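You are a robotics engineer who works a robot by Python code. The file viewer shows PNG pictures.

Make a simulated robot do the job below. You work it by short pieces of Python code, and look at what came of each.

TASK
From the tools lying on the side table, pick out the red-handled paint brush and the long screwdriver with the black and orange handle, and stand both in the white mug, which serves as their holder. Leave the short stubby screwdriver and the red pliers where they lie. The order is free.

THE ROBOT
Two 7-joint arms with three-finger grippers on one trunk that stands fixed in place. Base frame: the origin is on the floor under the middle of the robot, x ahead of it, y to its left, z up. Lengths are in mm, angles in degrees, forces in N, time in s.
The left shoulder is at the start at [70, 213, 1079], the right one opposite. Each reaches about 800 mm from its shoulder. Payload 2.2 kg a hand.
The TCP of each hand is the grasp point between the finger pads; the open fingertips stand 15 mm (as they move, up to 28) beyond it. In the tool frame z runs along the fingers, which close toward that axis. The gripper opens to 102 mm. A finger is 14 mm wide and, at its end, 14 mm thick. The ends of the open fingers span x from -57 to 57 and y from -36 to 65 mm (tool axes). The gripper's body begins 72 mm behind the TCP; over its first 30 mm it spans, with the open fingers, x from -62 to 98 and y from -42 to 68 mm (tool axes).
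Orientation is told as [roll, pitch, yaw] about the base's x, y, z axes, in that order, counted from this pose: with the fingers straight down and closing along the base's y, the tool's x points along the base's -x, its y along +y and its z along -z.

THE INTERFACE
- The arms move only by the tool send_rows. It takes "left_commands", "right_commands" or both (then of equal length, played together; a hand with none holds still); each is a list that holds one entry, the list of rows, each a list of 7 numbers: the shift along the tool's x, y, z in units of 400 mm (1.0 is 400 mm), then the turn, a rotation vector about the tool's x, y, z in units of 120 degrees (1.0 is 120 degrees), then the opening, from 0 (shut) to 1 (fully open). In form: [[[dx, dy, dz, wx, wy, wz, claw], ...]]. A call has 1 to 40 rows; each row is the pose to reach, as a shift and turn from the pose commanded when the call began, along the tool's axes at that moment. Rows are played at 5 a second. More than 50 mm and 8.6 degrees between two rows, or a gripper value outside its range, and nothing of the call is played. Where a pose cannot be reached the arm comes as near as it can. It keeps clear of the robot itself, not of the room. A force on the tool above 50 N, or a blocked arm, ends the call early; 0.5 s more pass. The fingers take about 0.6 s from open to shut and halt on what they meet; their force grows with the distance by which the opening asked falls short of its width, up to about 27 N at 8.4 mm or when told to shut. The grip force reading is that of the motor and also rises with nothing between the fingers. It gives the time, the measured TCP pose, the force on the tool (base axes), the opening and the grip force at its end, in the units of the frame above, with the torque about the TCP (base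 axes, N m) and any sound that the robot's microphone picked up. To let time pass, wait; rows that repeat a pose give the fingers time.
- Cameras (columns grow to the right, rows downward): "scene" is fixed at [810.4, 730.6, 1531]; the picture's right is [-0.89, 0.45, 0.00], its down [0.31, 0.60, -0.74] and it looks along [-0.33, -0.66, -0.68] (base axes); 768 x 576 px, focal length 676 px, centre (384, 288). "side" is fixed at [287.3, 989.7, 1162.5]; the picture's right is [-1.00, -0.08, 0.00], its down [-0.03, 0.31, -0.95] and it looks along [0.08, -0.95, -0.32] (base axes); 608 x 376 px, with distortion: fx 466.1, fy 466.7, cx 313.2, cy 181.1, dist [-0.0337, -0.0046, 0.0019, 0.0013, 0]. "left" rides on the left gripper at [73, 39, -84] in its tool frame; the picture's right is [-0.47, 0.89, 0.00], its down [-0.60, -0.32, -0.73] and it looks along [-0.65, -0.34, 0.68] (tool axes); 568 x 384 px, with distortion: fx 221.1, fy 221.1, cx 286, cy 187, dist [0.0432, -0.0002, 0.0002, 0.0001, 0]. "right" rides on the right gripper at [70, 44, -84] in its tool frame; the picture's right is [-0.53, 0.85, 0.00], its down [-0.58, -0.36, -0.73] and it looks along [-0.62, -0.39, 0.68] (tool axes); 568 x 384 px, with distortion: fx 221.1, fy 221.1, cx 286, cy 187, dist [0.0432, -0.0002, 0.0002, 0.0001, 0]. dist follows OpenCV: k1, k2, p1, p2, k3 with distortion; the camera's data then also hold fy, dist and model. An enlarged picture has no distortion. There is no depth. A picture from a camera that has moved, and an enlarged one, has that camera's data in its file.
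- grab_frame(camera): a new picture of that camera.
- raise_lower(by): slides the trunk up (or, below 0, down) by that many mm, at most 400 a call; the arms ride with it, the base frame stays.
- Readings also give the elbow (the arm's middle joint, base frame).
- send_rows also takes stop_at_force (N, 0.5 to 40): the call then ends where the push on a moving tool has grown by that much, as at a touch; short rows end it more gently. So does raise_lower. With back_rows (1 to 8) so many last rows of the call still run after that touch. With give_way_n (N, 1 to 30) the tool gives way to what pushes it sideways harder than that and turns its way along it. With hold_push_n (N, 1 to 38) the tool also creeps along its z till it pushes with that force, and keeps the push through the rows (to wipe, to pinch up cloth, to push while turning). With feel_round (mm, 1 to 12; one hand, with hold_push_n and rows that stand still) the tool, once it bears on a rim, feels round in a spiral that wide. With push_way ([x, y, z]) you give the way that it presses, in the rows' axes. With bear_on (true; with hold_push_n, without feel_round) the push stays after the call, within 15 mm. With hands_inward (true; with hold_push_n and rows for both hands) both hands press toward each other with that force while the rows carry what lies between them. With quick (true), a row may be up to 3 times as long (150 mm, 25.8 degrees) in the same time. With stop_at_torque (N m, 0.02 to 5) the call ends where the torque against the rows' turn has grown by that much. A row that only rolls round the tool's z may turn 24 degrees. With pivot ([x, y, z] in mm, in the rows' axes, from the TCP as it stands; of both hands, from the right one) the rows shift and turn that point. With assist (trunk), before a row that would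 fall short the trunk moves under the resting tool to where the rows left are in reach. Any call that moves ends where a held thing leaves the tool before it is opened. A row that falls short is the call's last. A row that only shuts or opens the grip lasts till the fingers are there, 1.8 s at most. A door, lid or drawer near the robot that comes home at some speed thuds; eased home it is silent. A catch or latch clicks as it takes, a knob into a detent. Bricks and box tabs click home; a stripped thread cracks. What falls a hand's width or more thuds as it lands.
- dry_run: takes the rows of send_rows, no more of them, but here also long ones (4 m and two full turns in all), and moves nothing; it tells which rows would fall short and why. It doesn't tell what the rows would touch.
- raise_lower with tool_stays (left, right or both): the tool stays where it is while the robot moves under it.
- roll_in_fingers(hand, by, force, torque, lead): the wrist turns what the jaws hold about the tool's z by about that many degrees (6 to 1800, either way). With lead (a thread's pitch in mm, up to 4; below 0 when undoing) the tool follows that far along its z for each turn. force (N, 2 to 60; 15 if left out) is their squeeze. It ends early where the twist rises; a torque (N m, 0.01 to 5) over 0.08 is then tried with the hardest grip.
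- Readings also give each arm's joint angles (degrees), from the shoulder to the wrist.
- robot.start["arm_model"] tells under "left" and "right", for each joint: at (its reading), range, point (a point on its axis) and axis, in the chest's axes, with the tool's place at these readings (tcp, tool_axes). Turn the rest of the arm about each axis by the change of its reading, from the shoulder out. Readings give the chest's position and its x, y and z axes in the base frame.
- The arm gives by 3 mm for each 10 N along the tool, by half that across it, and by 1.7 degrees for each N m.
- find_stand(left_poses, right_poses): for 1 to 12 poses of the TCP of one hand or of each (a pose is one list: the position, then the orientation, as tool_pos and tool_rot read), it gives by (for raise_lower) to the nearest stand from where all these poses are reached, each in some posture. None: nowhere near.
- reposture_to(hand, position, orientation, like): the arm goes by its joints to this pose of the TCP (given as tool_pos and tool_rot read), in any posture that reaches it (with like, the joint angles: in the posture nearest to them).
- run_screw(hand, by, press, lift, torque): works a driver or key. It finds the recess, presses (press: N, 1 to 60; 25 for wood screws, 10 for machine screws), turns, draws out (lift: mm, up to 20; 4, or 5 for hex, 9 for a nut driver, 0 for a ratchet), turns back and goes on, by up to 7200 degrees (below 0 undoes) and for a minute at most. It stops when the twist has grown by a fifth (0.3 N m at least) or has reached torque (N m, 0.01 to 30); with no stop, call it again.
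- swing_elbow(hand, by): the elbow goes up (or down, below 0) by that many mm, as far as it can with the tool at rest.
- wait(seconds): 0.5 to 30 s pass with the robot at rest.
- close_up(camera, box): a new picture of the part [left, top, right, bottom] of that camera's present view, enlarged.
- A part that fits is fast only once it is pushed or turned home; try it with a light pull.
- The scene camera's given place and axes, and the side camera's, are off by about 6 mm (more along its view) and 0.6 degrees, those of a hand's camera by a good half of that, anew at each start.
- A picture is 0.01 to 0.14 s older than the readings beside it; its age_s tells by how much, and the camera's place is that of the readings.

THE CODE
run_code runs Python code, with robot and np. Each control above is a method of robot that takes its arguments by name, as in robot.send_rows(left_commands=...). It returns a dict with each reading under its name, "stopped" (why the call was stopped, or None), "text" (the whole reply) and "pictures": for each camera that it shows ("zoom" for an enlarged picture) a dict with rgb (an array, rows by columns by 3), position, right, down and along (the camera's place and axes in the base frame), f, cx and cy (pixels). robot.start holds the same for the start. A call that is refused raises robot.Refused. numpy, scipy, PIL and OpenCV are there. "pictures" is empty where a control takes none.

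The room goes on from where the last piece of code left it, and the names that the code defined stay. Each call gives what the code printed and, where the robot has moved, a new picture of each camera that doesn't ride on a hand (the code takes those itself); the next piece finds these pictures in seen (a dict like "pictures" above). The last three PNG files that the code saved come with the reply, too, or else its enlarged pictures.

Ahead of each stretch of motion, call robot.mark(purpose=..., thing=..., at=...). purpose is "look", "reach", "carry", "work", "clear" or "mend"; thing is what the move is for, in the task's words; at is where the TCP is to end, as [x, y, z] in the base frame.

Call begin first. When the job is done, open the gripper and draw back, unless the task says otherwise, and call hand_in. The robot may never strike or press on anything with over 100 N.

Request:
begin()

```text
The code runs in /workdir/runs/start0.
time_s: 0.0
left_tool_pos: [465.7, 313.3, 1031.8]
left_tool_rot: [0.0, 0.0, 0.1]
left_wrist_force: [0.1, -0.6, 0.6]
left_ft_torque: [0.0, -0.02, -0.02]
left_grip_width: 99.9
left_grip_force: 0.1
left_joint angles: [104.5, 57.2, -78.4, 93.3, -80.1, 113.1, -140.9]
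left_elbow: [247.9, 452.2, 1132.3]
right_tool_pos: [447.8, -83.1, 1063.2]
right_tool_rot: [0.0, 0.0, 0.0]
right_wrist_force: [0.1, -0.1, 0.3]
right_ft_torque: [-0.01, 0.0, 0.0]
right_grip_width: 99.6
right_grip_force: 0.0
right_joint angles: [103.6, 24.3, -70.1, 91.3, -75.8, 114.6, -107.6]
right_elbow: [344.8, -314.8, 1153.2]
trunk travel left (down, up): [-616.0, 324.0]
chest position: [-0.7, 0.8, 1079.4]
chest axes: [[1.0, 0.0, 0.0], [0.0, 1.0, 0.0], [0.0, 0.0, 1.0]]
at 0 s; pictures: scene, side
```

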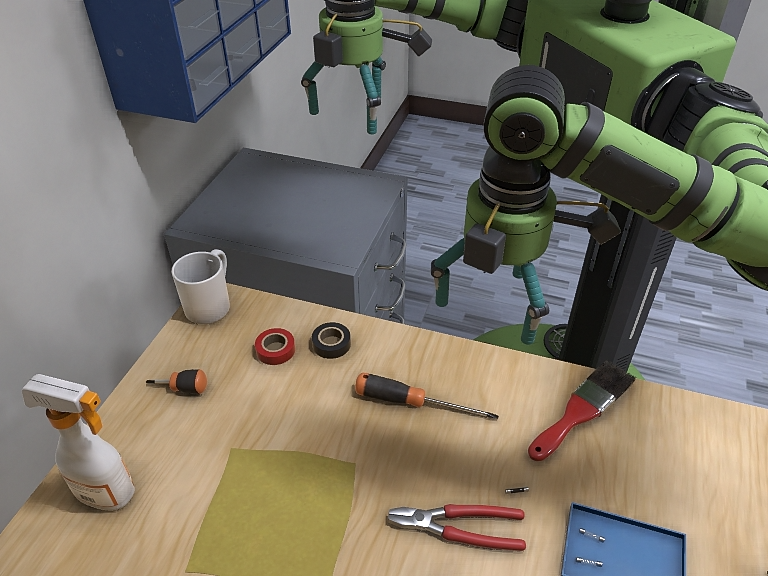

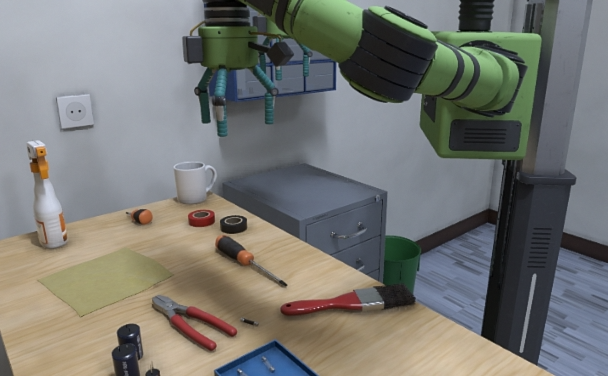

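```python
from PIL import Image
import json
print(robot.start.keys())
print(robot.start['arm_model'])
for k,v in robot.start['pictures'].items():
    print(k,{a:(b if a!='rgb' else b.shape) for a,b in v.items()})
L=robot.grab_frame(camera='left'); R=robot.grab_frame(camera='right')
print(L['text'])
pl=L['pictures']['left']; pr=R['pictures']['right']
print({a:(b if a!='rgb' else b.shape) for a,b in pl.items()})
Image.fromarray(pl['rgb']).resize((1136,768),Image.LANCZOS).save('l0.png')
Image.fromarray(pr['rgb']).resize((1136,768),Image.LANCZOS).save('r0.png')
```

```text
dict_keys(['stopped', 'text', 'time_s', 'left_tool_pos', 'left_tool_rot', 'left_wrist_force', 'left_ft_torque', 'left_grip_width', 'left_grip_force', 'left_joint angles', 'left_elbow', 'right_tool_pos', 'right_tool_rot', 'right_wrist_force', 'right_ft_torque', 'right_grip_width', 'right_grip_force', 'right_joint angles', 'right_elbow', 'trunk travel left (down, up)', 'chest position', 'chest axes', 'pictures', 'arm_model'])
{'left': {'at': [104.46, 57.21, -78.36, 93.33, -80.07, 113.09, -140.94], 'range': [[-66.0, 170.0], [-23.0, 147.0], [-147.0, 147.0], [2.0, 144.0], [-164.0, 164.0], [-115.0, 115.0], [-172.0, 172.0]], 'point': [[70.0, 146.2, 0.0], [70.0, 213.3, 0.0], [117.5, 289.3, 12.2], [249.6, 451.6, 52.3], [329.6, 423.3, 91.8], [465.0, 313.8, 166.1], [465.0, 313.8, 111.1]], 'axis': [[0.0, -1.0, 0.0], [-0.2498, 0.0, 0.9683], [-0.5244, -0.8407, -0.1353], [0.4088, -0.1092, -0.9061], [-0.7152, 0.5784, -0.3924], [0.6289, 0.7775, -0.0002], [-0.0001, 0.0003, 1.0]], 'slides': [False, False, False, False, False, False, False], 'tcp': [465.0, 313.7, -47.4], 'tool_axes': [[-1.0, -0.0015, -0.0001], [-0.0015, 1.0, -0.0003], [0.0001, -0.0003, -1.0]]}, 'right': {'at': [103.56, 24.26, -70.11, 91.34, -75.77, 114.59, -107.6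], 'range': [[-66.0, 170.0], [-23.0, 147.0], [-147.0, 147.0], [2.0, 144.0], [-164.0, 164.0], [-115.0, 115.0], [-172.0, 172.0]], 'point': [[70.0, -146.2, 0.0], [70.0, -213.3, 0.0], [150.2, -250.5, 19.3], [345.8, -312.6, 76.6], [396.0, -246.6, 120.1], [448.0, -82.5, 198.9], [448.0, -82.5, 143.9]], 'axis': [[0.0, -1.0, 0.0], [0.2345, 0.0, -0.9721], [0.8863, -0.4109, 0.2138], [-0.3564, -0.3102, 0.8813], [0.2749, 0.8667, 0.4163], [-0.9532, 0.3024, 0.0], [0.0001, 0.0002, -1.0]], 'slides': [False, False, False, False, False, False, False], 'tcp': [448.0, -82.5, -14.6], 'tool_axes': [[-1.0, 0.0, -0.0001], [0.0, 1.0, 0.0002], [0.0001, 0.0002, -1.0]]}}
scene {'position': array([ 810.4,  730.6, 1531. ]), 'right': array([-0.8923,  0.4514,  0.    ]), 'down': array([ 0.3058,  0.6044, -0.7357]), 'along': array([-0.3321, -0.6564, -0.6774]), 'f': 676.4, 'cx': 384.0, 'cy': 288.0, 'age_s': 0.053, 'rgb': (576, 768, 3)}
right {'position': array([ 379.2,  -37.5, 1147.2]), 'right': array([5.346e-01, 8.451e-01, 8.000e-04]), 'down': array([ 0.5767, -0.3655,  0.7307]), 'along': array([ 0.6178, -0.3901, -0.6827]), 'f': 221.1, 'cx': 286.0, 'cy': 187.0, 'fy': 221.1, 'dist': array([ 0.0432, -0.0002,  0.0002,  0.0001,  0.    ]), 'model': 'radial', 'age_s': 0.053, 'rgb': (384, 568, 3)}
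left {'position': array([ 391.5,  352.7, 1115. ]), 'right': array([ 0.4645,  0.8856, -0.002 ]), 'down': array([ 0.6039, -0.3151,  0.7321]), 'along': array([ 0.6477, -0.3413, -0.6811]), 'f': 221.1, 'cx': 286.0, 'cy': 187.0, 'fy': 221.1, 'dist': array([ 0.0432, -0.0002,  0.0002,  0.0001,  0.    ]), 'model': 'radial', 'age_s': 0.046, 'rgb': (384, 568, 3)}
side {'position': array([ 287.3,  989.7, 1162.5]), 'right': array([-0.9965, -0.084 ,  0.    ]), 'down': array([-0.0265,  0.3145, -0.9489]), 'along': array([ 0.0797, -0.9455, -0.3156]), 'f': 466.1, 'cx': 313.2, 'cy': 181.1, 'fy': 466.7, 'dist': array([-0.0337, -0.0046,  0.0019,  0.0013,  0.    ]), 'model': 'radial', 'age_s': 0.047, 'rgb': (376, 608, 3)}
taken
{'position': array([ 391.5,  352.7, 1115. ]), 'right': array([ 0.4645,  0.8856, -0.002 ]), 'down': array([ 0.6039, -0.3151,  0.7321]), 'along': array([ 0.6477, -0.3413, -0.6811]), 'f': 221.1, 'cx': 286.0, 'cy': 187.0, 'fy': 221.1, 'dist': array([ 0.0432, -0.0002,  0.0002,  0.0001,  0.    ]), 'model': 'radial', 'age_s': 0.046, 'rgb': (384, 568, 3)}
at 0 s; pictures: l0.png, r0.png
```

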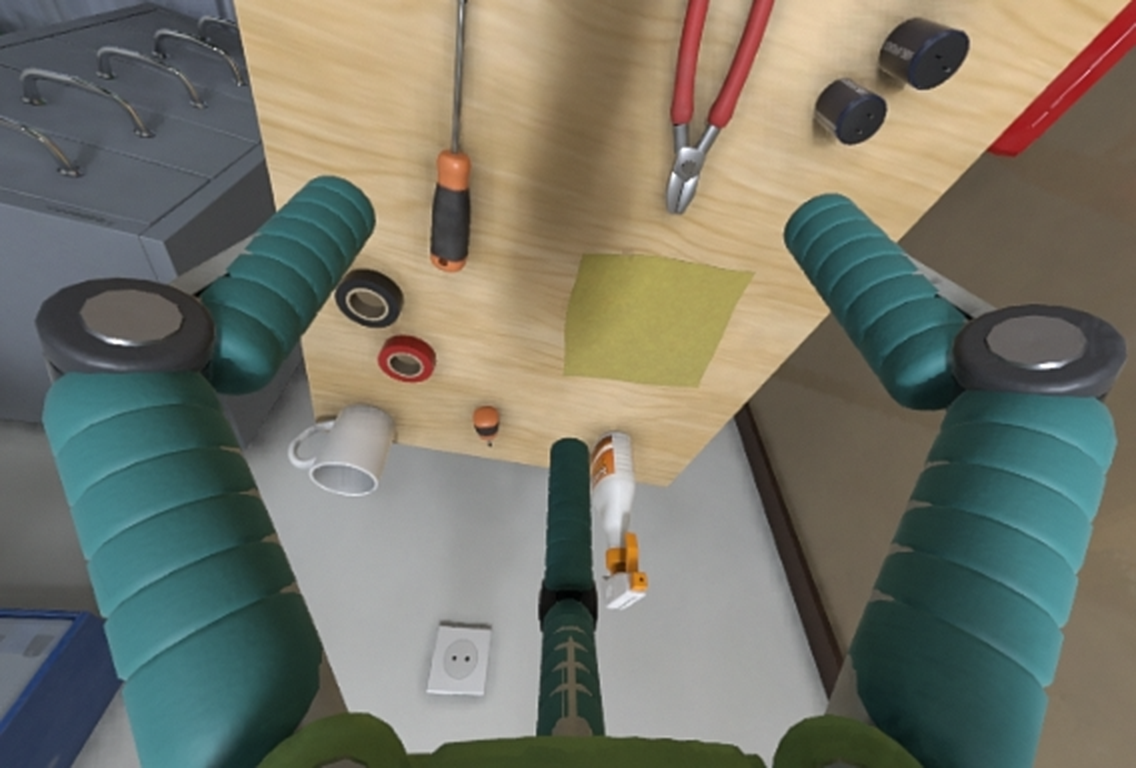

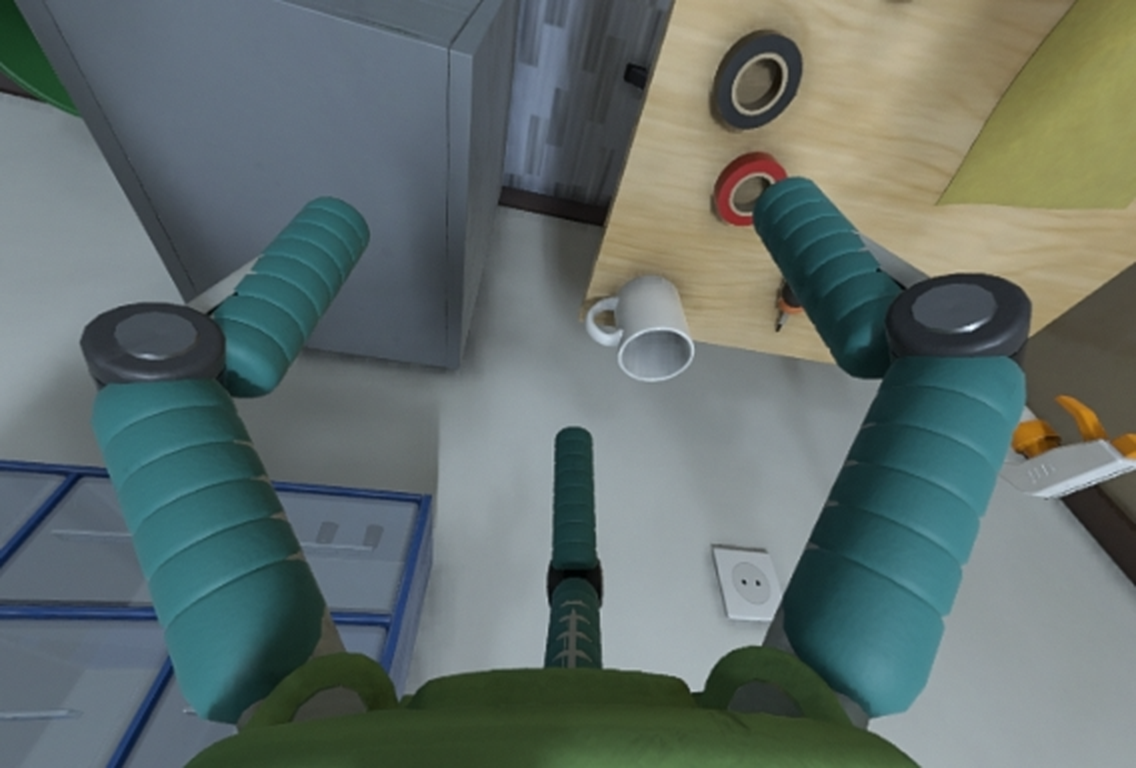

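```python
Z={}
def cu(name,cam,box):
    r=robot.close_up(camera=cam,box=box); p=r['pictures']['zoom']; Z[name]=p
    Image.fromarray(p['rgb']).save(name+'.png'); print(name,p['rgb'].shape,{a:b for a,b in p.items() if a!='rgb'})
    return p
cu('s_mug','scene',[140,230,268,326])
cu('s_brush','scene',[500,350,660,470])
cu('s_sd','scene',[345,335,505,455])
```

```text
s_mug (576, 768, 3) {'position': array([ 810.4,  730.6, 1531. ]), 'right': array([-0.8923,  0.4514,  0.    ]), 'down': array([ 0.3058,  0.6044, -0.7357]), 'along': array([-0.3321, -0.6564, -0.6774]), 'f': 4058.5, 'cx': 1464.0, 'cy': 348.0, 'age_s': 0.053}
s_brush (576, 768, 3) {'position': array([ 810.4,  730.6, 1531. ]), 'right': array([-0.8923,  0.4514,  0.    ]), 'down': array([ 0.3058,  0.6044, -0.7357]), 'along': array([-0.3321, -0.6564, -0.6774]), 'f': 3246.8, 'cx': -556.8, 'cy': -297.6, 'age_s': 0.053}
s_sd (576, 768, 3) {'position': array([ 810.4,  730.6, 1531. ]), 'right': array([-0.8923,  0.4514,  0.    ]), 'down': array([ 0.3058,  0.6044, -0.7357]), 'along': array([-0.3321, -0.6564, -0.6774]), 'f': 3246.8, 'cx': 187.2, 'cy': -225.6, 'age_s': 0.053}
at 0 s; pictures: s_mug.png, s_brush.png, s_sd.png
```

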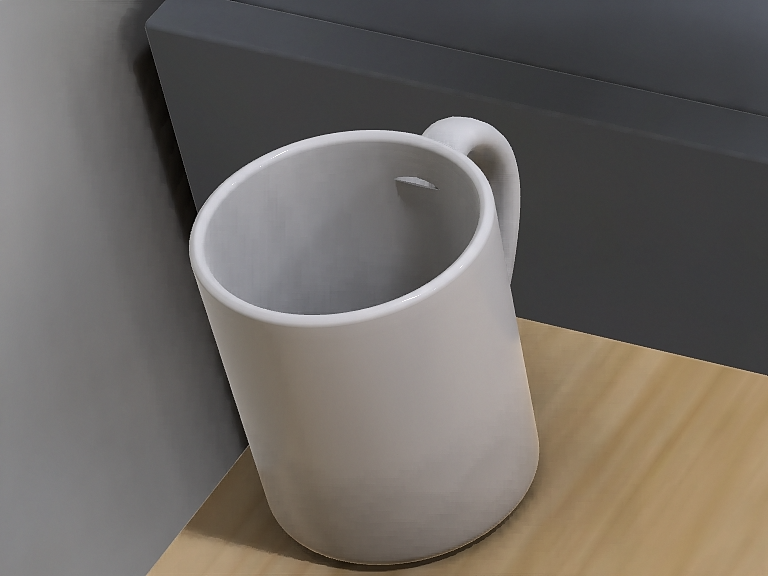

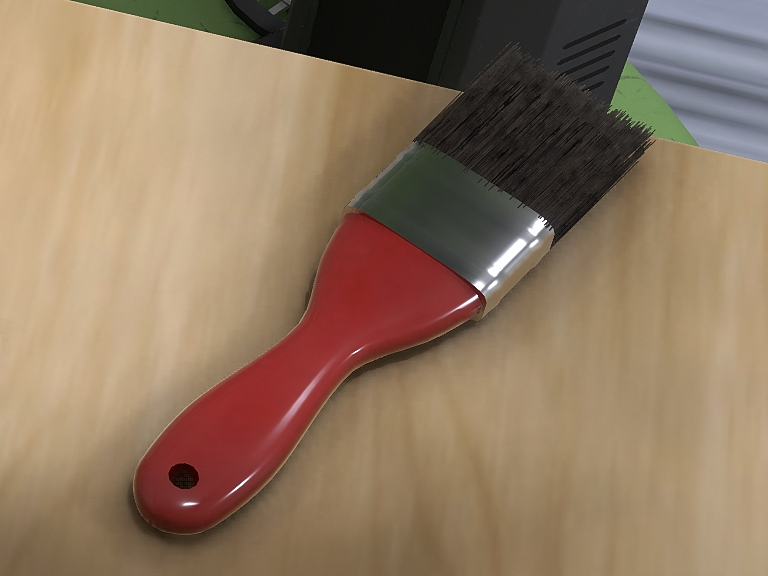

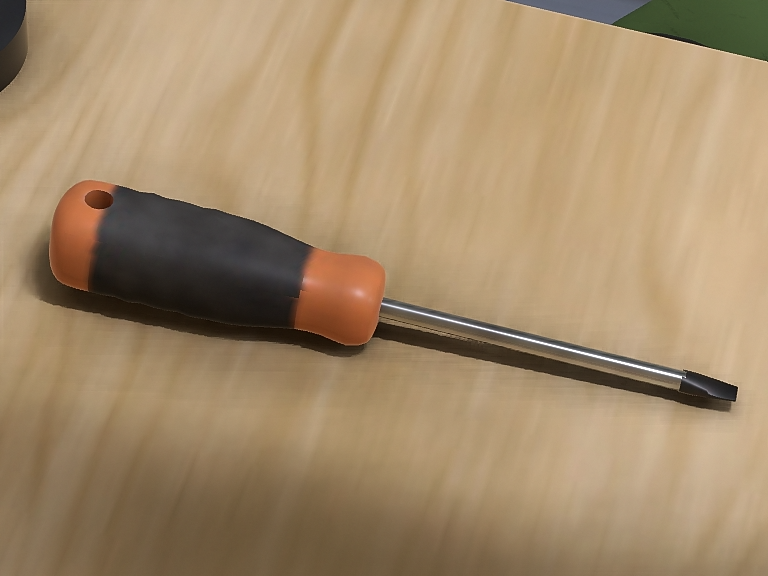

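```python
cu('d_mug','side',[145,150,245,212])
cu('d_brush','side',[270,255,425,350])
cu('d_sd','side',[195,222,315,296])
```

```text
d_mug (378, 608, 3) {'position': array([ 287.3,  989.7, 1162.5]), 'right': array([-0.9965, -0.084 ,  0.    ]), 'down': array([-0.0265,  0.3145, -0.9489]), 'along': array([ 0.0797, -0.9455, -0.3156]), 'f': 2806.9, 'cx': 1019.2, 'cy': 190.2, 'age_s': 0.047}
d_brush (378, 608, 3) {'position': array([ 287.3,  989.7, 1162.5]), 'right': array([-0.9965, -0.084 ,  0.    ]), 'down': array([-0.0265,  0.3145, -0.9489]), 'along': array([ 0.0797, -0.9455, -0.3156]), 'f': 1820.6, 'cx': 169.7, 'cy': -286.1, 'age_s': 0.047}
d_sd (378, 608, 3) {'position': array([ 287.3,  989.7, 1162.5]), 'right': array([-0.9965, -0.084 ,  0.    ]), 'down': array([-0.0265,  0.3145, -0.9489]), 'along': array([ 0.0797, -0.9455, -0.3156]), 'f': 2351.3, 'cx': 598.9, 'cy': -204.6, 'age_s': 0.047}
at 0 s; pictures: d_mug.png, d_brush.png, d_sd.png
```

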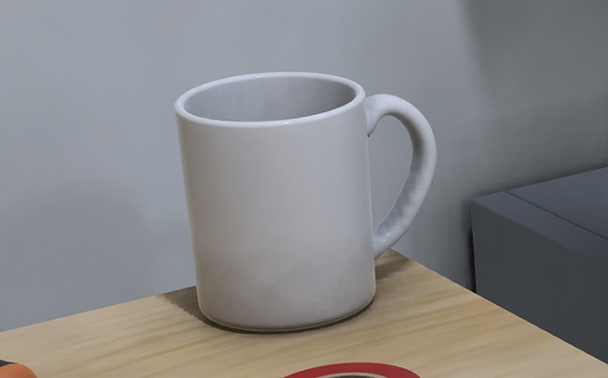

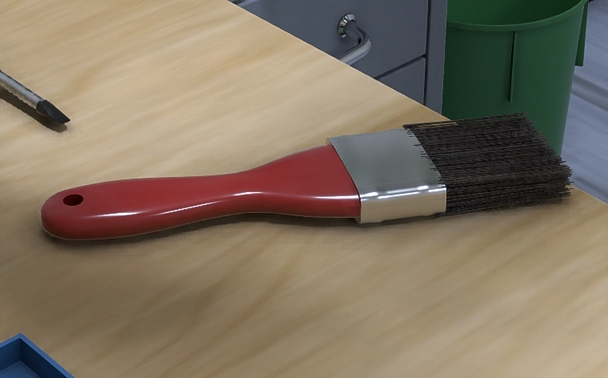

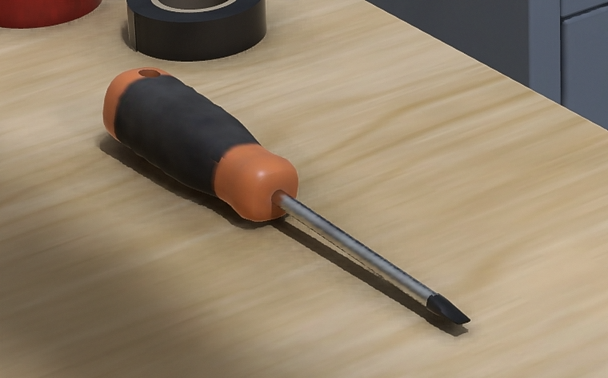

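```python
import cv2
from scipy.spatial.transform import Rotation as Rot
from scipy.optimize import least_squares
np.set_printoptions(precision=1,suppress=True,linewidth=160)
def ray(p,u,v):
    if 'dist' in p and p.get('dist') is not None:
        K=np.array([[p['f'],0,p['cx']],[0,p.get('fy',p['f']),p['cy']],[0,0,1.]])
        x,y=cv2.undistortPointsIter(np.array([[[u,v]]],float),K,np.array(p['dist'],float),None,None,(3,100,1e-9))[0,0]
    else:
        x=(u-p['cx'])/p['f'];y=(v-p['cy'])/p['f']
    d=x*np.array(p['right'])+y*np.array(p['down'])+np.array(p['along'])
    return np.array(p['position'],float),d/np.linalg.norm(d)
def proj(p,P):
    P=np.atleast_2d(P)-p['position']
    c=np.stack([P@p['right'],P@p['down'],P@p['along']],1)
    K=np.array([[p['f'],0,p['cx']],[0,p.get('fy',p['f']),p['cy']],[0,0,1.]])
    d=np.array(p['dist'],float) if p.get('dist') is not None else np.zeros(5)
    return cv2.projectPoints(c,np.zeros(3),np.zeros(3),K,d)[0][:,0]
def tri(*obs):
    A=np.zeros((3,3));b=np.zeros(3);rs=[ray(*o) for o in obs]
    for o,d in rs:
        M=np.eye(3)-np.outer(d,d);A+=M;b+=M@o
    X=np.linalg.solve(A,b)
    return X,np.array([np.linalg.norm(np.cross(X-o,d)) for o,d in rs])
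def onz(p,u,v,z):
    o,d=ray(p,u,v);return o+d*(z-o[2])/d[2]
print('brush hole',tri((Z['s_brush'],183,476),(Z['d_brush'],73,199)))
print('ferrule c1',tri((Z['s_brush'],482,318),(Z['d_brush'],361,222)))
print('sd tip',tri((Z['s_sd'],737,394),(Z['d_sd'],465,321)))
print('sd hole',tri((Z['s_sd'],98,199),(Z['d_sd'],149,73)))
print('sd neck',tri((Z['s_sd'],381,308),(Z['d_sd'],279,198),(pl,456/2,153/2)))
print('mug rim',tri((Z['s_mug'],343,228),(Z['d_mug'],270,99),(pr,656/2,353/2),(pl,343/2,478/2)))
cu('r_mug','right',[275,125,375,200])
cu('l_mug','left',[130,190,220,255])
cu('l_sd','left',[130,0,340,142])
```

```text
brush hole (array([380.8, 350.2, 738.7]), array([0.2, 0.2]))
ferrule c1 (array([262.4, 341.4, 729.3]), array([1.1, 1.1]))
sd tip (array([394.3, 275.5, 729.6]), array([0.2, 0.2]))
sd hole (array([542. , 139. , 754.9]), array([0.1, 0.1]))
sd neck (array([475.8, 201.1, 734. ]), array([0.2, 0.4, 0.4]))
mug rim (array([ 704.9, -138.5,  818.6]), array([2.7, 1.3, 6.7, 6.3]))
r_mug (383, 568, 3) {'position': array([ 379.2,  -37.5, 1147.2]), 'right': array([0.5, 0.8, 0. ]), 'down': array([ 0.6, -0.4,  0.7]), 'along': array([ 0.6, -0.4, -0.7]), 'f': 1131.9, 'cx': 85.9, 'cy': 316.1, 'age_s': 0.053}
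l_mug (383, 568, 3) {'position': array([ 391.5,  352.7, 1115. ]), 'right': array([ 0.5,  0.9, -0. ]), 'down': array([ 0.6, -0.3,  0.7]), 'along': array([ 0.6, -0.3, -0.7]), 'f': 1312.9, 'cx': 932.3, 'cy': -17.7, 'age_s': 0.046}
l_sd (383, 568, 3) {'position': array([ 391.5,  352.7, 1115. ]), 'right': array([ 0.5,  0.9, -0. ]), 'down': array([ 0.6, -0.3,  0.7]), 'along': array([ 0.6, -0.3, -0.7]), 'f': 608.4, 'cx': 419.9, 'cy': 501.6, 'age_s': 0.046}
at 0 s; pictures: r_mug.png, l_mug.png, l_sd.png
```

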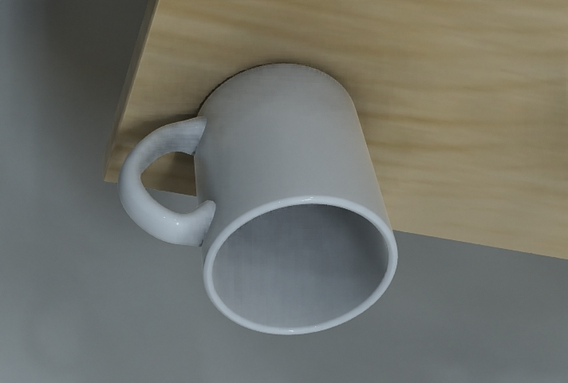

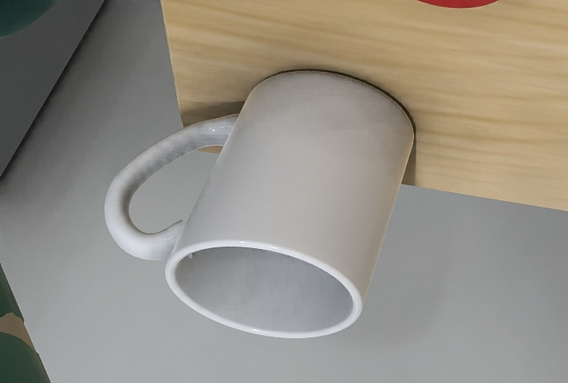

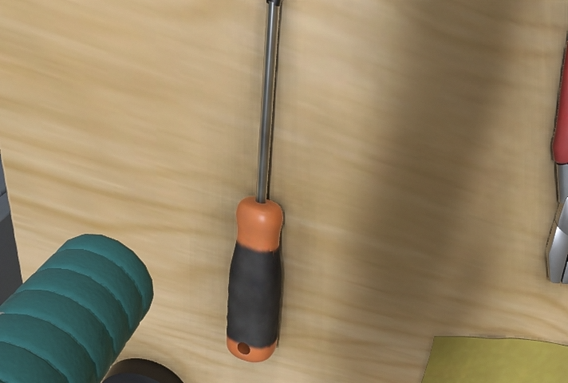

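```python
cu('s_lg','scene',[410,180,640,352])
cu('d_lg','side',[150,15,350,140])
cu('s_rg','scene',[270,0,460,142])
```

```text
s_lg (576, 768, 3) {'position': array([ 810.4,  730.6, 1531. ]), 'right': array([-0.9,  0.5,  0. ]), 'down': array([ 0.3,  0.6, -0.7]), 'along': array([-0.3, -0.7, -0.7]), 'f': 2258.6, 'cx': -86.8, 'cy': 361.5, 'age_s': 0.053}
d_lg (378, 608, 3) {'position': array([ 287.3,  989.7, 1162.5]), 'right': array([-1. , -0.1,  0. ]), 'down': array([-0. ,  0.3, -0.9]), 'along': array([ 0.1, -0.9, -0.3]), 'f': 1386.9, 'cx': 494.7, 'cy': 499.7, 'age_s': 0.047}
s_rg (576, 768, 3) {'position': array([ 810.4,  730.6, 1531. ]), 'right': array([-0.9,  0.5,  0. ]), 'down': array([ 0.3,  0.6, -0.7]), 'along': array([-0.3, -0.7, -0.7]), 'f': 2734.2, 'cx': 460.8, 'cy': 1164.1, 'age_s': 0.053}
at 0 s; pictures: s_lg.png, d_lg.png, s_rg.png
```

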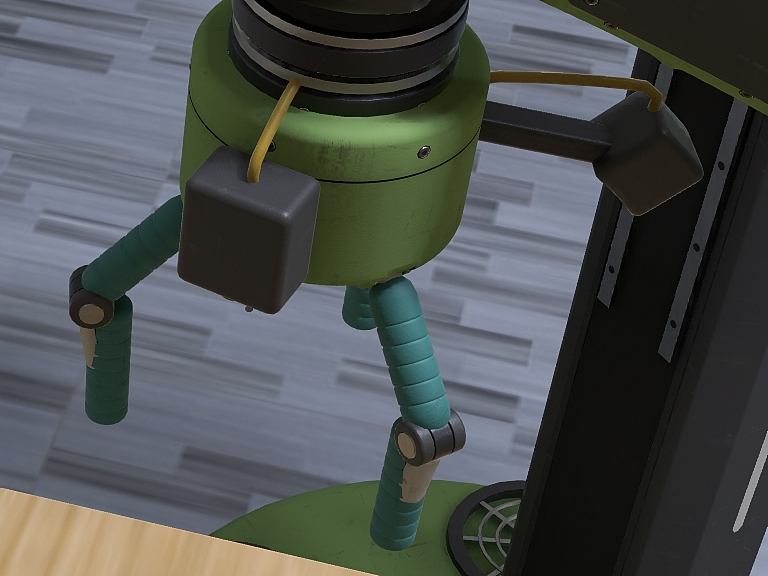

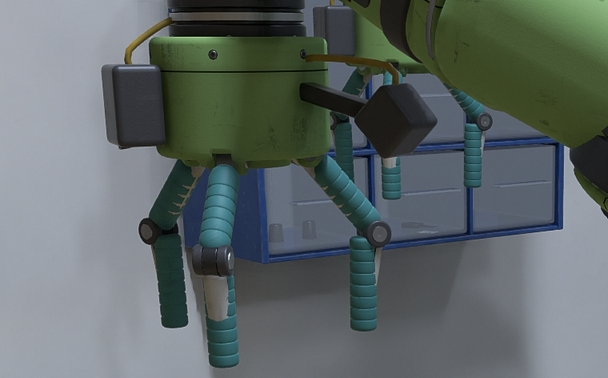

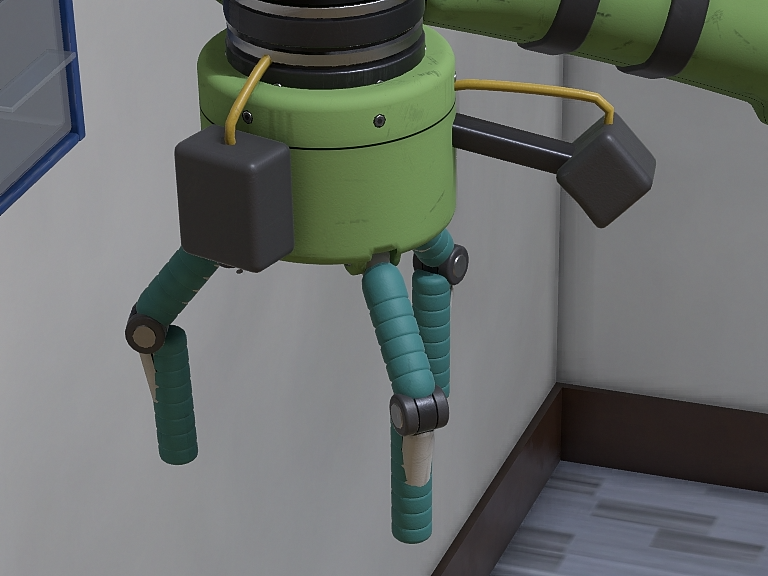

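```python
cu('d_sock','side',[30,80,130,142])
cu('l_sock','left',[185,298,275,359])
cu('r_sock','right',[330,260,420,321])
```

```text
d_sock (378, 608, 3) {'position': array([ 287.3,  989.7, 1162.5]), 'right': array([-1. , -0.1,  0. ]), 'down': array([-0. ,  0.3, -0.9]), 'along': array([ 0.1, -0.9, -0.3]), 'f': 2724.2, 'cx': 1686.7, 'cy': 605.6, 'age_s': 0.047}
l_sock (383, 568, 3) {'position': array([ 391.5,  352.7, 1115. ]), 'right': array([ 0.5,  0.9, -0. ]), 'down': array([ 0.6, -0.3,  0.7]), 'along': array([ 0.6, -0.3, -0.7]), 'f': 1421.0, 'cx': 636.7, 'cy': -697.7, 'age_s': 0.046}
r_sock (383, 568, 3) {'position': array([ 379.2,  -37.5, 1147.2]), 'right': array([0.5, 0.8, 0. ]), 'down': array([ 0.6, -0.4,  0.7]), 'along': array([ 0.6, -0.4, -0.7]), 'f': 1407.0, 'cx': -271.7, 'cy': -455.2, 'age_s': 0.053}
at 0 s; pictures: d_sock.png, l_sock.png, r_sock.png
```

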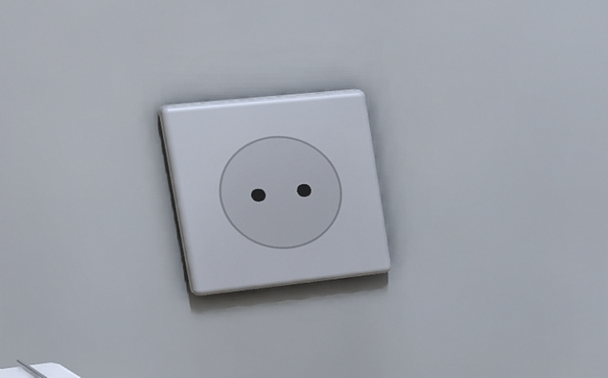

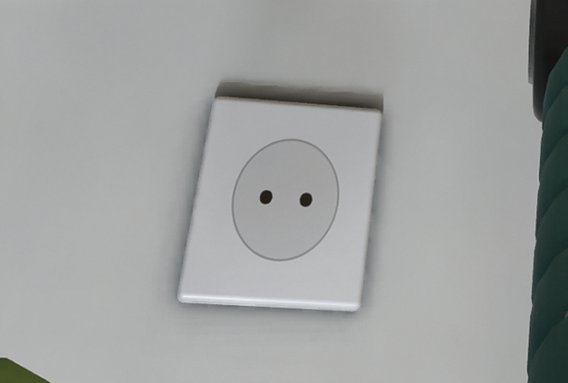

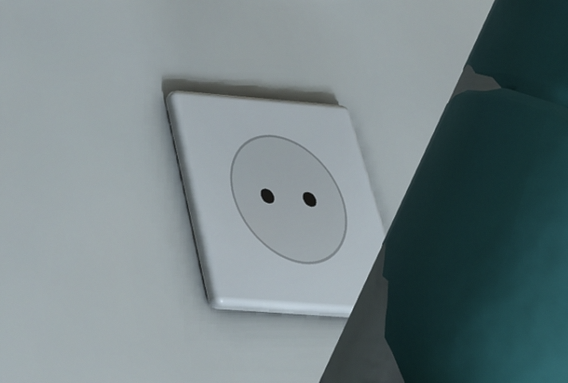

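```python
cu('s_tape','scene',[135,305,375,485])
cu('d_tape','side',[110,195,260,288])
cu('r_tape','right',[320,0,500,122])
```

```text
s_tape (576, 768, 3) {'position': array([ 810.4,  730.6, 1531. ]), 'right': array([-0.9,  0.5,  0. ]), 'down': array([ 0.3,  0.6, -0.7]), 'along': array([-0.3, -0.7, -0.7]), 'f': 2164.5, 'cx': 796.8, 'cy': -54.4, 'age_s': 0.053}
d_tape (378, 608, 3) {'position': array([ 287.3,  989.7, 1162.5]), 'right': array([-1. , -0.1,  0. ]), 'down': array([-0. ,  0.3, -0.9]), 'along': array([ 0.1, -0.9, -0.3]), 'f': 1865.5, 'cx': 821.0, 'cy': -54.0, 'age_s': 0.047}
r_tape (383, 568, 3) {'position': array([ 379.2,  -37.5, 1147.2]), 'right': array([0.5, 0.8, 0. ]), 'down': array([ 0.6, -0.4,  0.7]), 'along': array([ 0.6, -0.4, -0.7]), 'f': 710.6, 'cx': -99.5, 'cy': 583.7, 'age_s': 0.053}
at 0 s; pictures: s_tape.png, d_tape.png, r_tape.png
```

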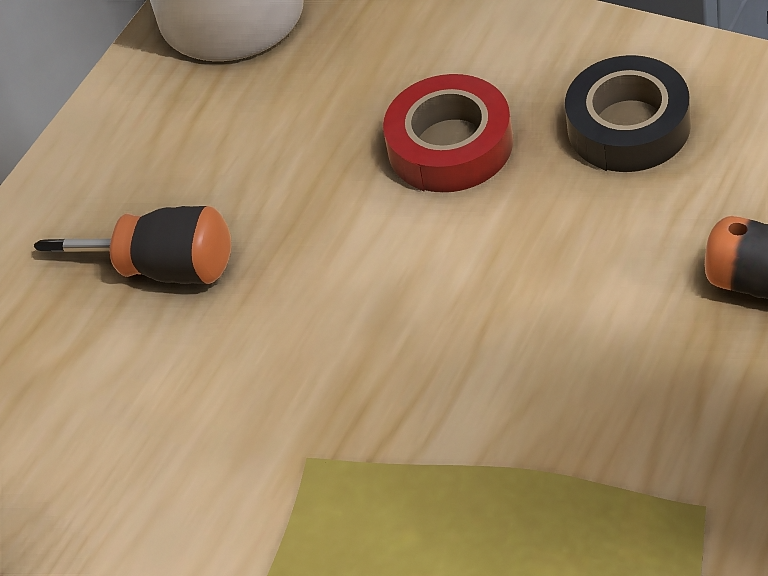

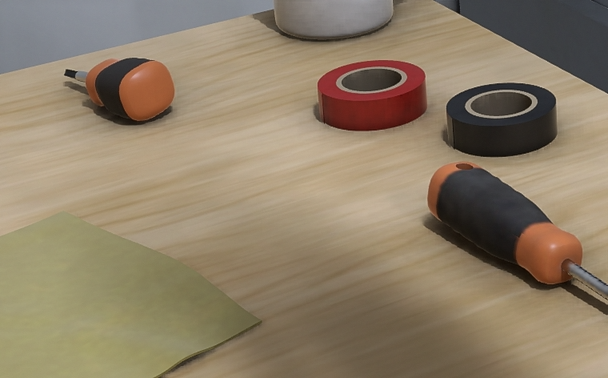

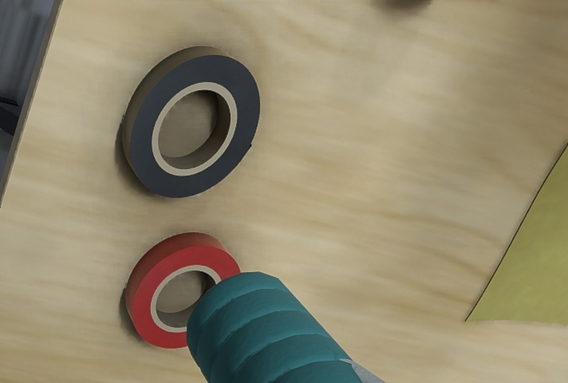

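```python
cu('l_tape','left',[155,115,325,230])
cu('s_pl','scene',[370,450,538,576])
cu('d_pl','side',[140,280,270,360])
```

```text
l_tape (383, 568, 3) {'position': array([ 391.5,  352.7, 1115. ]), 'right': array([ 0.5,  0.9, -0. ]), 'down': array([ 0.6, -0.3,  0.7]), 'along': array([ 0.6, -0.3, -0.7]), 'f': 739.8, 'cx': 434.8, 'cy': 239.5, 'age_s': 0.046}
s_pl (576, 768, 3) {'position': array([ 810.4,  730.6, 1531. ]), 'right': array([-0.9,  0.5,  0. ]), 'down': array([ 0.3,  0.6, -0.7]), 'along': array([-0.3, -0.7, -0.7]), 'f': 3092.2, 'cx': 64.0, 'cy': -740.6, 'age_s': 0.053}
d_pl (378, 608, 3) {'position': array([ 287.3,  989.7, 1162.5]), 'right': array([-1. , -0.1,  0. ]), 'down': array([-0. ,  0.3, -0.9]), 'along': array([ 0.1, -0.9, -0.3]), 'f': 2151.0, 'cx': 807.7, 'cy': -455.0, 'age_s': 0.047}
at 0 s; pictures: l_tape.png, s_pl.png, d_pl.png
```

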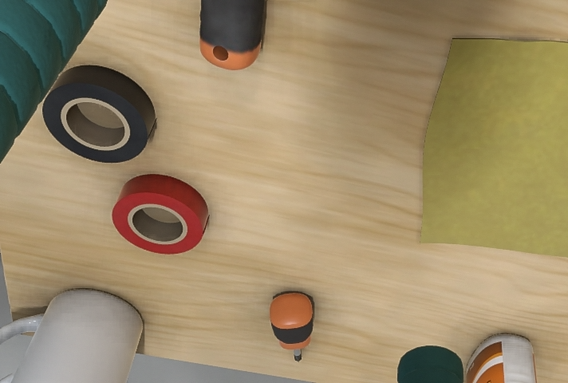

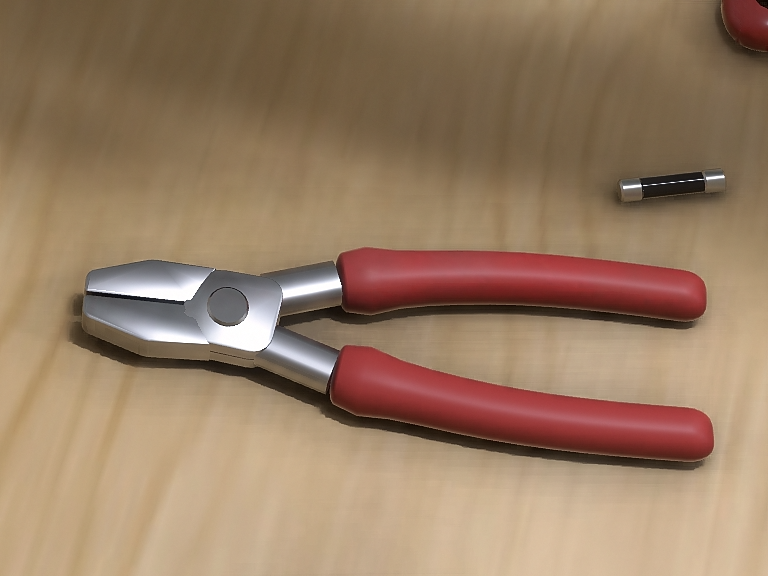

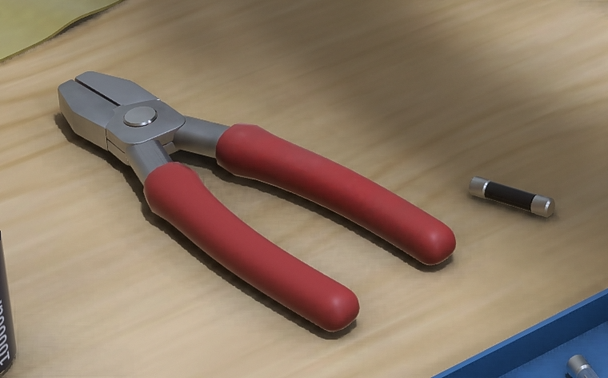

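```python
R0=np.diag([-1.,1,-1])
def Rof(rpy): return Rot.from_euler('xyz',rpy,degrees=True).as_matrix()@R0
def rpyof(Rm): return Rot.from_matrix(Rm@R0.T).as_euler('xyz',degrees=True)
S=robot.start
TL=(np.array(S['left_tool_pos']),Rof(S['left_tool_rot'])); TR=(np.array(S['right_tool_pos']),Rof(S['right_tool_rot']))
Z['l_full']=pl; Z['r_full']=pr; Z['s_full']=S['pictures']['scene']; Z['d_full']=S['pictures']['side']
obs={
'bh':[('s_brush',183,476),('d_brush',73,199)],
'sdtip':[('s_sd',737,394),('d_sd',465,321)],
'sdhole':[('s_sd',98,199),('d_sd',149,73),('l_sd',243.5,348.5),('l_tape',220,52.5)],
'sdneck':[('s_sd',378,307),('d_sd',279,198),('l_sd',262,199)],
'mug':[('s_mug',343,227),('d_mug',270,98.5),('r_mug',300.5,266.5),('l_mug',264,290)],
'so1':[('d_sock',258.5,195),('l_sock',306,199.5),('r_sock',309.5,199)],
'so2':[('d_sock',304,190.5),('l_sock',266,197),('r_sock',267.5,196)],
'tr':[('s_tape',446.5,119.5),('d_tape',371.5,79),('l_tape',157.5,224)],
'tb':[('s_tape',627,100),('d_tape',501,103.5),('l_tape',95.5,124.5),('r_tape',194.5,130)],
'p1':[('s_tape',306.5,458.5),('d_tape',62,211),('l_tape',421,242),('r_tape',466,321)],
'p2':[('s_tape',705.5,507),('d_tape',262,321),('l_tape',451.5,39)],
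'piv':[('s_pl',228,305),('d_pl',140,115),('l_full',688/2,167/2)],
'fuse':[('s_pl',672,185),('d_pl',511,196)],
}
def ftip(T,a,r=57,z=15): return T[0]+T[1]@np.array([r*np.cos(np.radians(a)),r*np.sin(np.radians(a)),z])
known=[(ftip(TL,210),'s_lg',106,411),(ftip(TL,90),'s_lg',393,535),(ftip(TL,210),'d_lg',175,325),(ftip(TL,90),'d_lg',224,363.5),(ftip(TL,330),'d_lg',364,328),
(ftip(TR,90),'d_lg',392,198),(ftip(TR,330),'d_lg',473,186),(ftip(TR,210),'s_rg',179,456),(ftip(TR,90),'s_rg',412,535)]
def corr(p,c):
    q=dict(p);Rc=Rot.from_rotvec(np.radians(c[3:])).as_matrix()
    B=np.stack([p['right'],p['down'],p['along']],1)
    q['position']=p['position']+B@c[:3];B2=B@Rc
    q['right'],q['down'],q['along']=B2.T
    return q
cams='sdlr';names=list(obs)
X0=np.array([tri(*[(Z[n],u,v) for n,u,v in obs[k]])[0] for k in names])
def res(x):
    C=x[:24].reshape(4,6);X=x[24:].reshape(-1,3);r=[]
    for i in range(4):
        s=1 if i<2 else .6
        r+=list(C[i,:3]/(np.array([4,4,7])*s))+list(C[i,3:]/(.45*s))
    def e(P,n,u,v,sg):
        p=corr(Z[n],C[cams.index(n[0])]);d=(P-p['position'])@p['along']
        return list((proj(p,P)[0]-[u,v])*d/p['f']/sg)
    for k,P in zip(names,X):
        for n,u,v in obs[k]: r+=e(P,n,u,v,.5 if 'full' not in n else 1)
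    for P,n,u,v in known: r+=e(P,n,u,v,1.)
    return np.array(r)
sol=least_squares(res,np.r_[np.zeros(24),X0.ravel()])
C=sol.x[:24].reshape(4,6);X=dict(zip(names,sol.x[24:].reshape(-1,3)))
print(np.round(C,2).tolist());print(sol.cost*2,len(sol.fun));print(sol.fun[24:])
cov=np.linalg.inv(sol.jac.T@sol.jac);sd=np.sqrt(np.diag(cov))[24:].reshape(-1,3)
for k,s in zip(names,sd):print(k,X[k],s)
def cz(n): return corr(Z[n],C[cams.index(n[0])])
```

```text
[[-1.22, -0.12, 6.81, -0.18, 0.02, 0.11], [1.01, 0.75, 2.74, -0.15, -0.13, 0.16], [-1.7, -0.33, 12.48, 0.44, 0.12, 0.27], [1.92, 1.76, 3.86, -0.19, 0.08, 0.14]]
33.42782867192451 122
[-0.   0.1  0.1 -0.1 -0.   0.1  0.1 -0.1 -0.4  0.1  0.4 -0.3 -0.  -0.6  0.3  0.3  1.1  0.8 -0.6  0.1 -1.1  0.9  0.  -0.5  0.2  0.3 -0.  -0.   0.5  0.1 -0.2
 -0.  -0.3 -0.2  0.1  0.  -0.2 -0.3 -0.2 -0.2  0.  -0.2  0.  -0.1  0.1  0.2  0.1  0.2 -0.5  0.1  0.3 -0.3  0.1 -0.4  0.1 -0.   0.6  0.5  0.2  0.1 -0.1  0.5
 -0.1  0.3 -0.6 -0.5 -0.1 -0.1  0.4 -0.7  0.  -0.4  0.   0.3  0.3  0.3 -0.   0.   0.  -0.   0.8  0.2 -1.  -0.5  0.4  0.   0.2 -0.2 -1.1 -0.2  0.6  0.4 -0.5
  0.5  0.4  0.4 -0.8 -0.4]
bh [382.4 348.8 735.2] [1.1 1.5 1.4]
sdtip [395.9 274.5 726.2] [1.1 1.5 1.5]
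sdhole [543.3 138.7 752.1] [0.9 1.3 1.3]
sdneck [477.8 201.  731.3] [1.  1.3 1.4]
mug [ 707.1 -137.4  815.4] [1.1 1.8 1.5]
so1 [1022.5 -159.9  951. ] [2.3 2.4 2. ]
so2 [1009.2 -173.3  950.9] [2.2 2.4 1.9]
tr [636.4   2.6 740.4] [1.1 1.6 1.6]
tb [552.1  30.4 739.9] [1.  1.4 1.4]
p1 [756.  148.2 722.8] [1.3 1.4 1.7]
p2 [611.6 247.4 721.8] [1.1 1.3 1.5]
piv [575.  362.2 734.8] [1.  1.3 1.4]
fuse [439.7 383.  724.4] [1.1 1.5 1.5]
at 0 s; pictures: none, as the robot has not moved
```

```python
from PIL import ImageDraw
print('cabinet corner',tri((cz('s_full'),195,122),(cz('d_lg'),267,262)))
print('cabinet corner2',tri((cz('s_rg'),84,137),(cz('d_lg'),562,230)))
# mug
p=cz('s_mug')
for uv in [(190,245),(495,210),(380,130),(305,326),(204,245),(481,212)]:
    q=onz(p,*uv,814.5);print('rim',np.linalg.norm(q[:2]-X['mug'][:2]))
def circ(c,r,z): 
    a=np.linspace(0,2*np.pi,80);return np.stack([c[0]+r*np.cos(a),c[1]+r*np.sin(a),0*a+z],1)
# top views
def topview(p,c,u,z,w,h,sc=4):
    u=np.array(u,float);u/=np.linalg.norm(u);v=np.array([-u[1],u[0]])
    a,b=np.meshgrid(np.arange(w[0],w[1],1/sc),np.arange(h[1],h[0],-1/sc))
    P=np.stack([c[0]+a*u[0]+b*v[0],c[1]+a*u[1]+b*v[1],z(a,b) if callable(z) else 0*a+z],-1)
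    uv=proj(p,P.reshape(-1,3)).reshape(*a.shape,2).astype(np.float32)
    im=Image.fromarray(cv2.remap(p['rgb'],uv[...,0],uv[...,1],cv2.INTER_CUBIC));d=ImageDraw.Draw(im,'RGBA')
    for s in range(int(np.ceil(w[0]/10))*10,w[1],10):
        d.line([((s-w[0])*sc,0),((s-w[0])*sc,im.size[1])],fill=(0,255,255,70));d.text(((s-w[0])*sc+2,2),str(s),fill=(0,0,255))
    for s in range(int(np.ceil(h[0]/10))*10,h[1],10):
        d.line([(0,(h[1]-s)*sc),(im.size[0],(h[1]-s)*sc)],fill=(0,255,255,160 if s==0 else 70));d.text((2,(h[1]-s)*sc),str(s),fill=(0,0,255))
    return im
a=onz(cz('s_brush'),415,141,733);b=onz(cz('s_brush'),554,230,733);print(a,b,(a+b)/2)
ub=((a+b)/2-X['bh'])[:2];ub/=np.linalg.norm(ub);print(np.round(ub,3).tolist())
topview(cz('s_brush'),X['bh'],ub,730,(-30,220),(-50,50)).save('tb.png')
us=(X['sdneck']-X['sdtip'])[:2];us/=np.linalg.norm(us);print(np.round(us,3).tolist())
topview(cz('s_sd'),X['sdtip'],us,lambda a,b:726.2+a*0.047,(-15,235),(-40,40)).save('ts.png')
ims=[]
for n,T in(('l_full',TL),('r_full',TR)):
    p=cz(n);im=Image.fromarray(p['rgb']).resize((1136,768),Image.LANCZOS);d=ImageDraw.Draw(im)
    for an in(90,210,330):
        for z in(15,0,-15,-30):
            c=circ([57*np.cos(np.radians(an)),57*np.sin(np.radians(an))],7,z)@T[1].T+T[0]
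            d.line([tuple(q) for q in proj(p,c)*2],fill=(255,0,0))
    ims.append(np.array(im)[130:620])
Image.fromarray(np.vstack(ims)).save('ov.png')
for nm,o in {'knuckle90':(('s_lg',431,437),('d_lg',212,261)),'knuckle210':(('s_lg',88,297),('d_lg',157,232)),'cam':(('s_lg',648,152),('d_lg',395,120)),'box':(('s_lg',248,232),('d_lg',133,105))}.items():
    P,e=tri(*[(cz(n),u,v) for n,u,v in o]);print(nm,TL[1].T@(P-TL[0]),e)
```

```text
cabinet corner (array([ 626. , -349.3,  949.8]), array([0.9, 0.9]))
cabinet corner2 (array([ 346.7, -622.7,  948.5]), array([1.2, 1.2]))
rim 39.97021262413013
rim 39.80700946683629
rim 40.93801562812411
rim 38.655446915130945
rim 36.31072882647884
rim 36.11063708221855
[242.4 280.5 733. ] [227.2 327.4 733. ] [234.8 304.  733. ]
[-0.957, -0.291]
[0.744, -0.668]
knuckle90 [ -0.   65.4 -33.7] [0.2 0.2]
knuckle210 [-57.  -33.7 -32.9] [0.3 0.3]
cam [ 81.2  44.1 -93.8] [0.7 0.7]
box [-44.3  25.6 -98.5] [0.3 0.3]
at 0 s; pictures: tb.png, ts.png, ov.png
```

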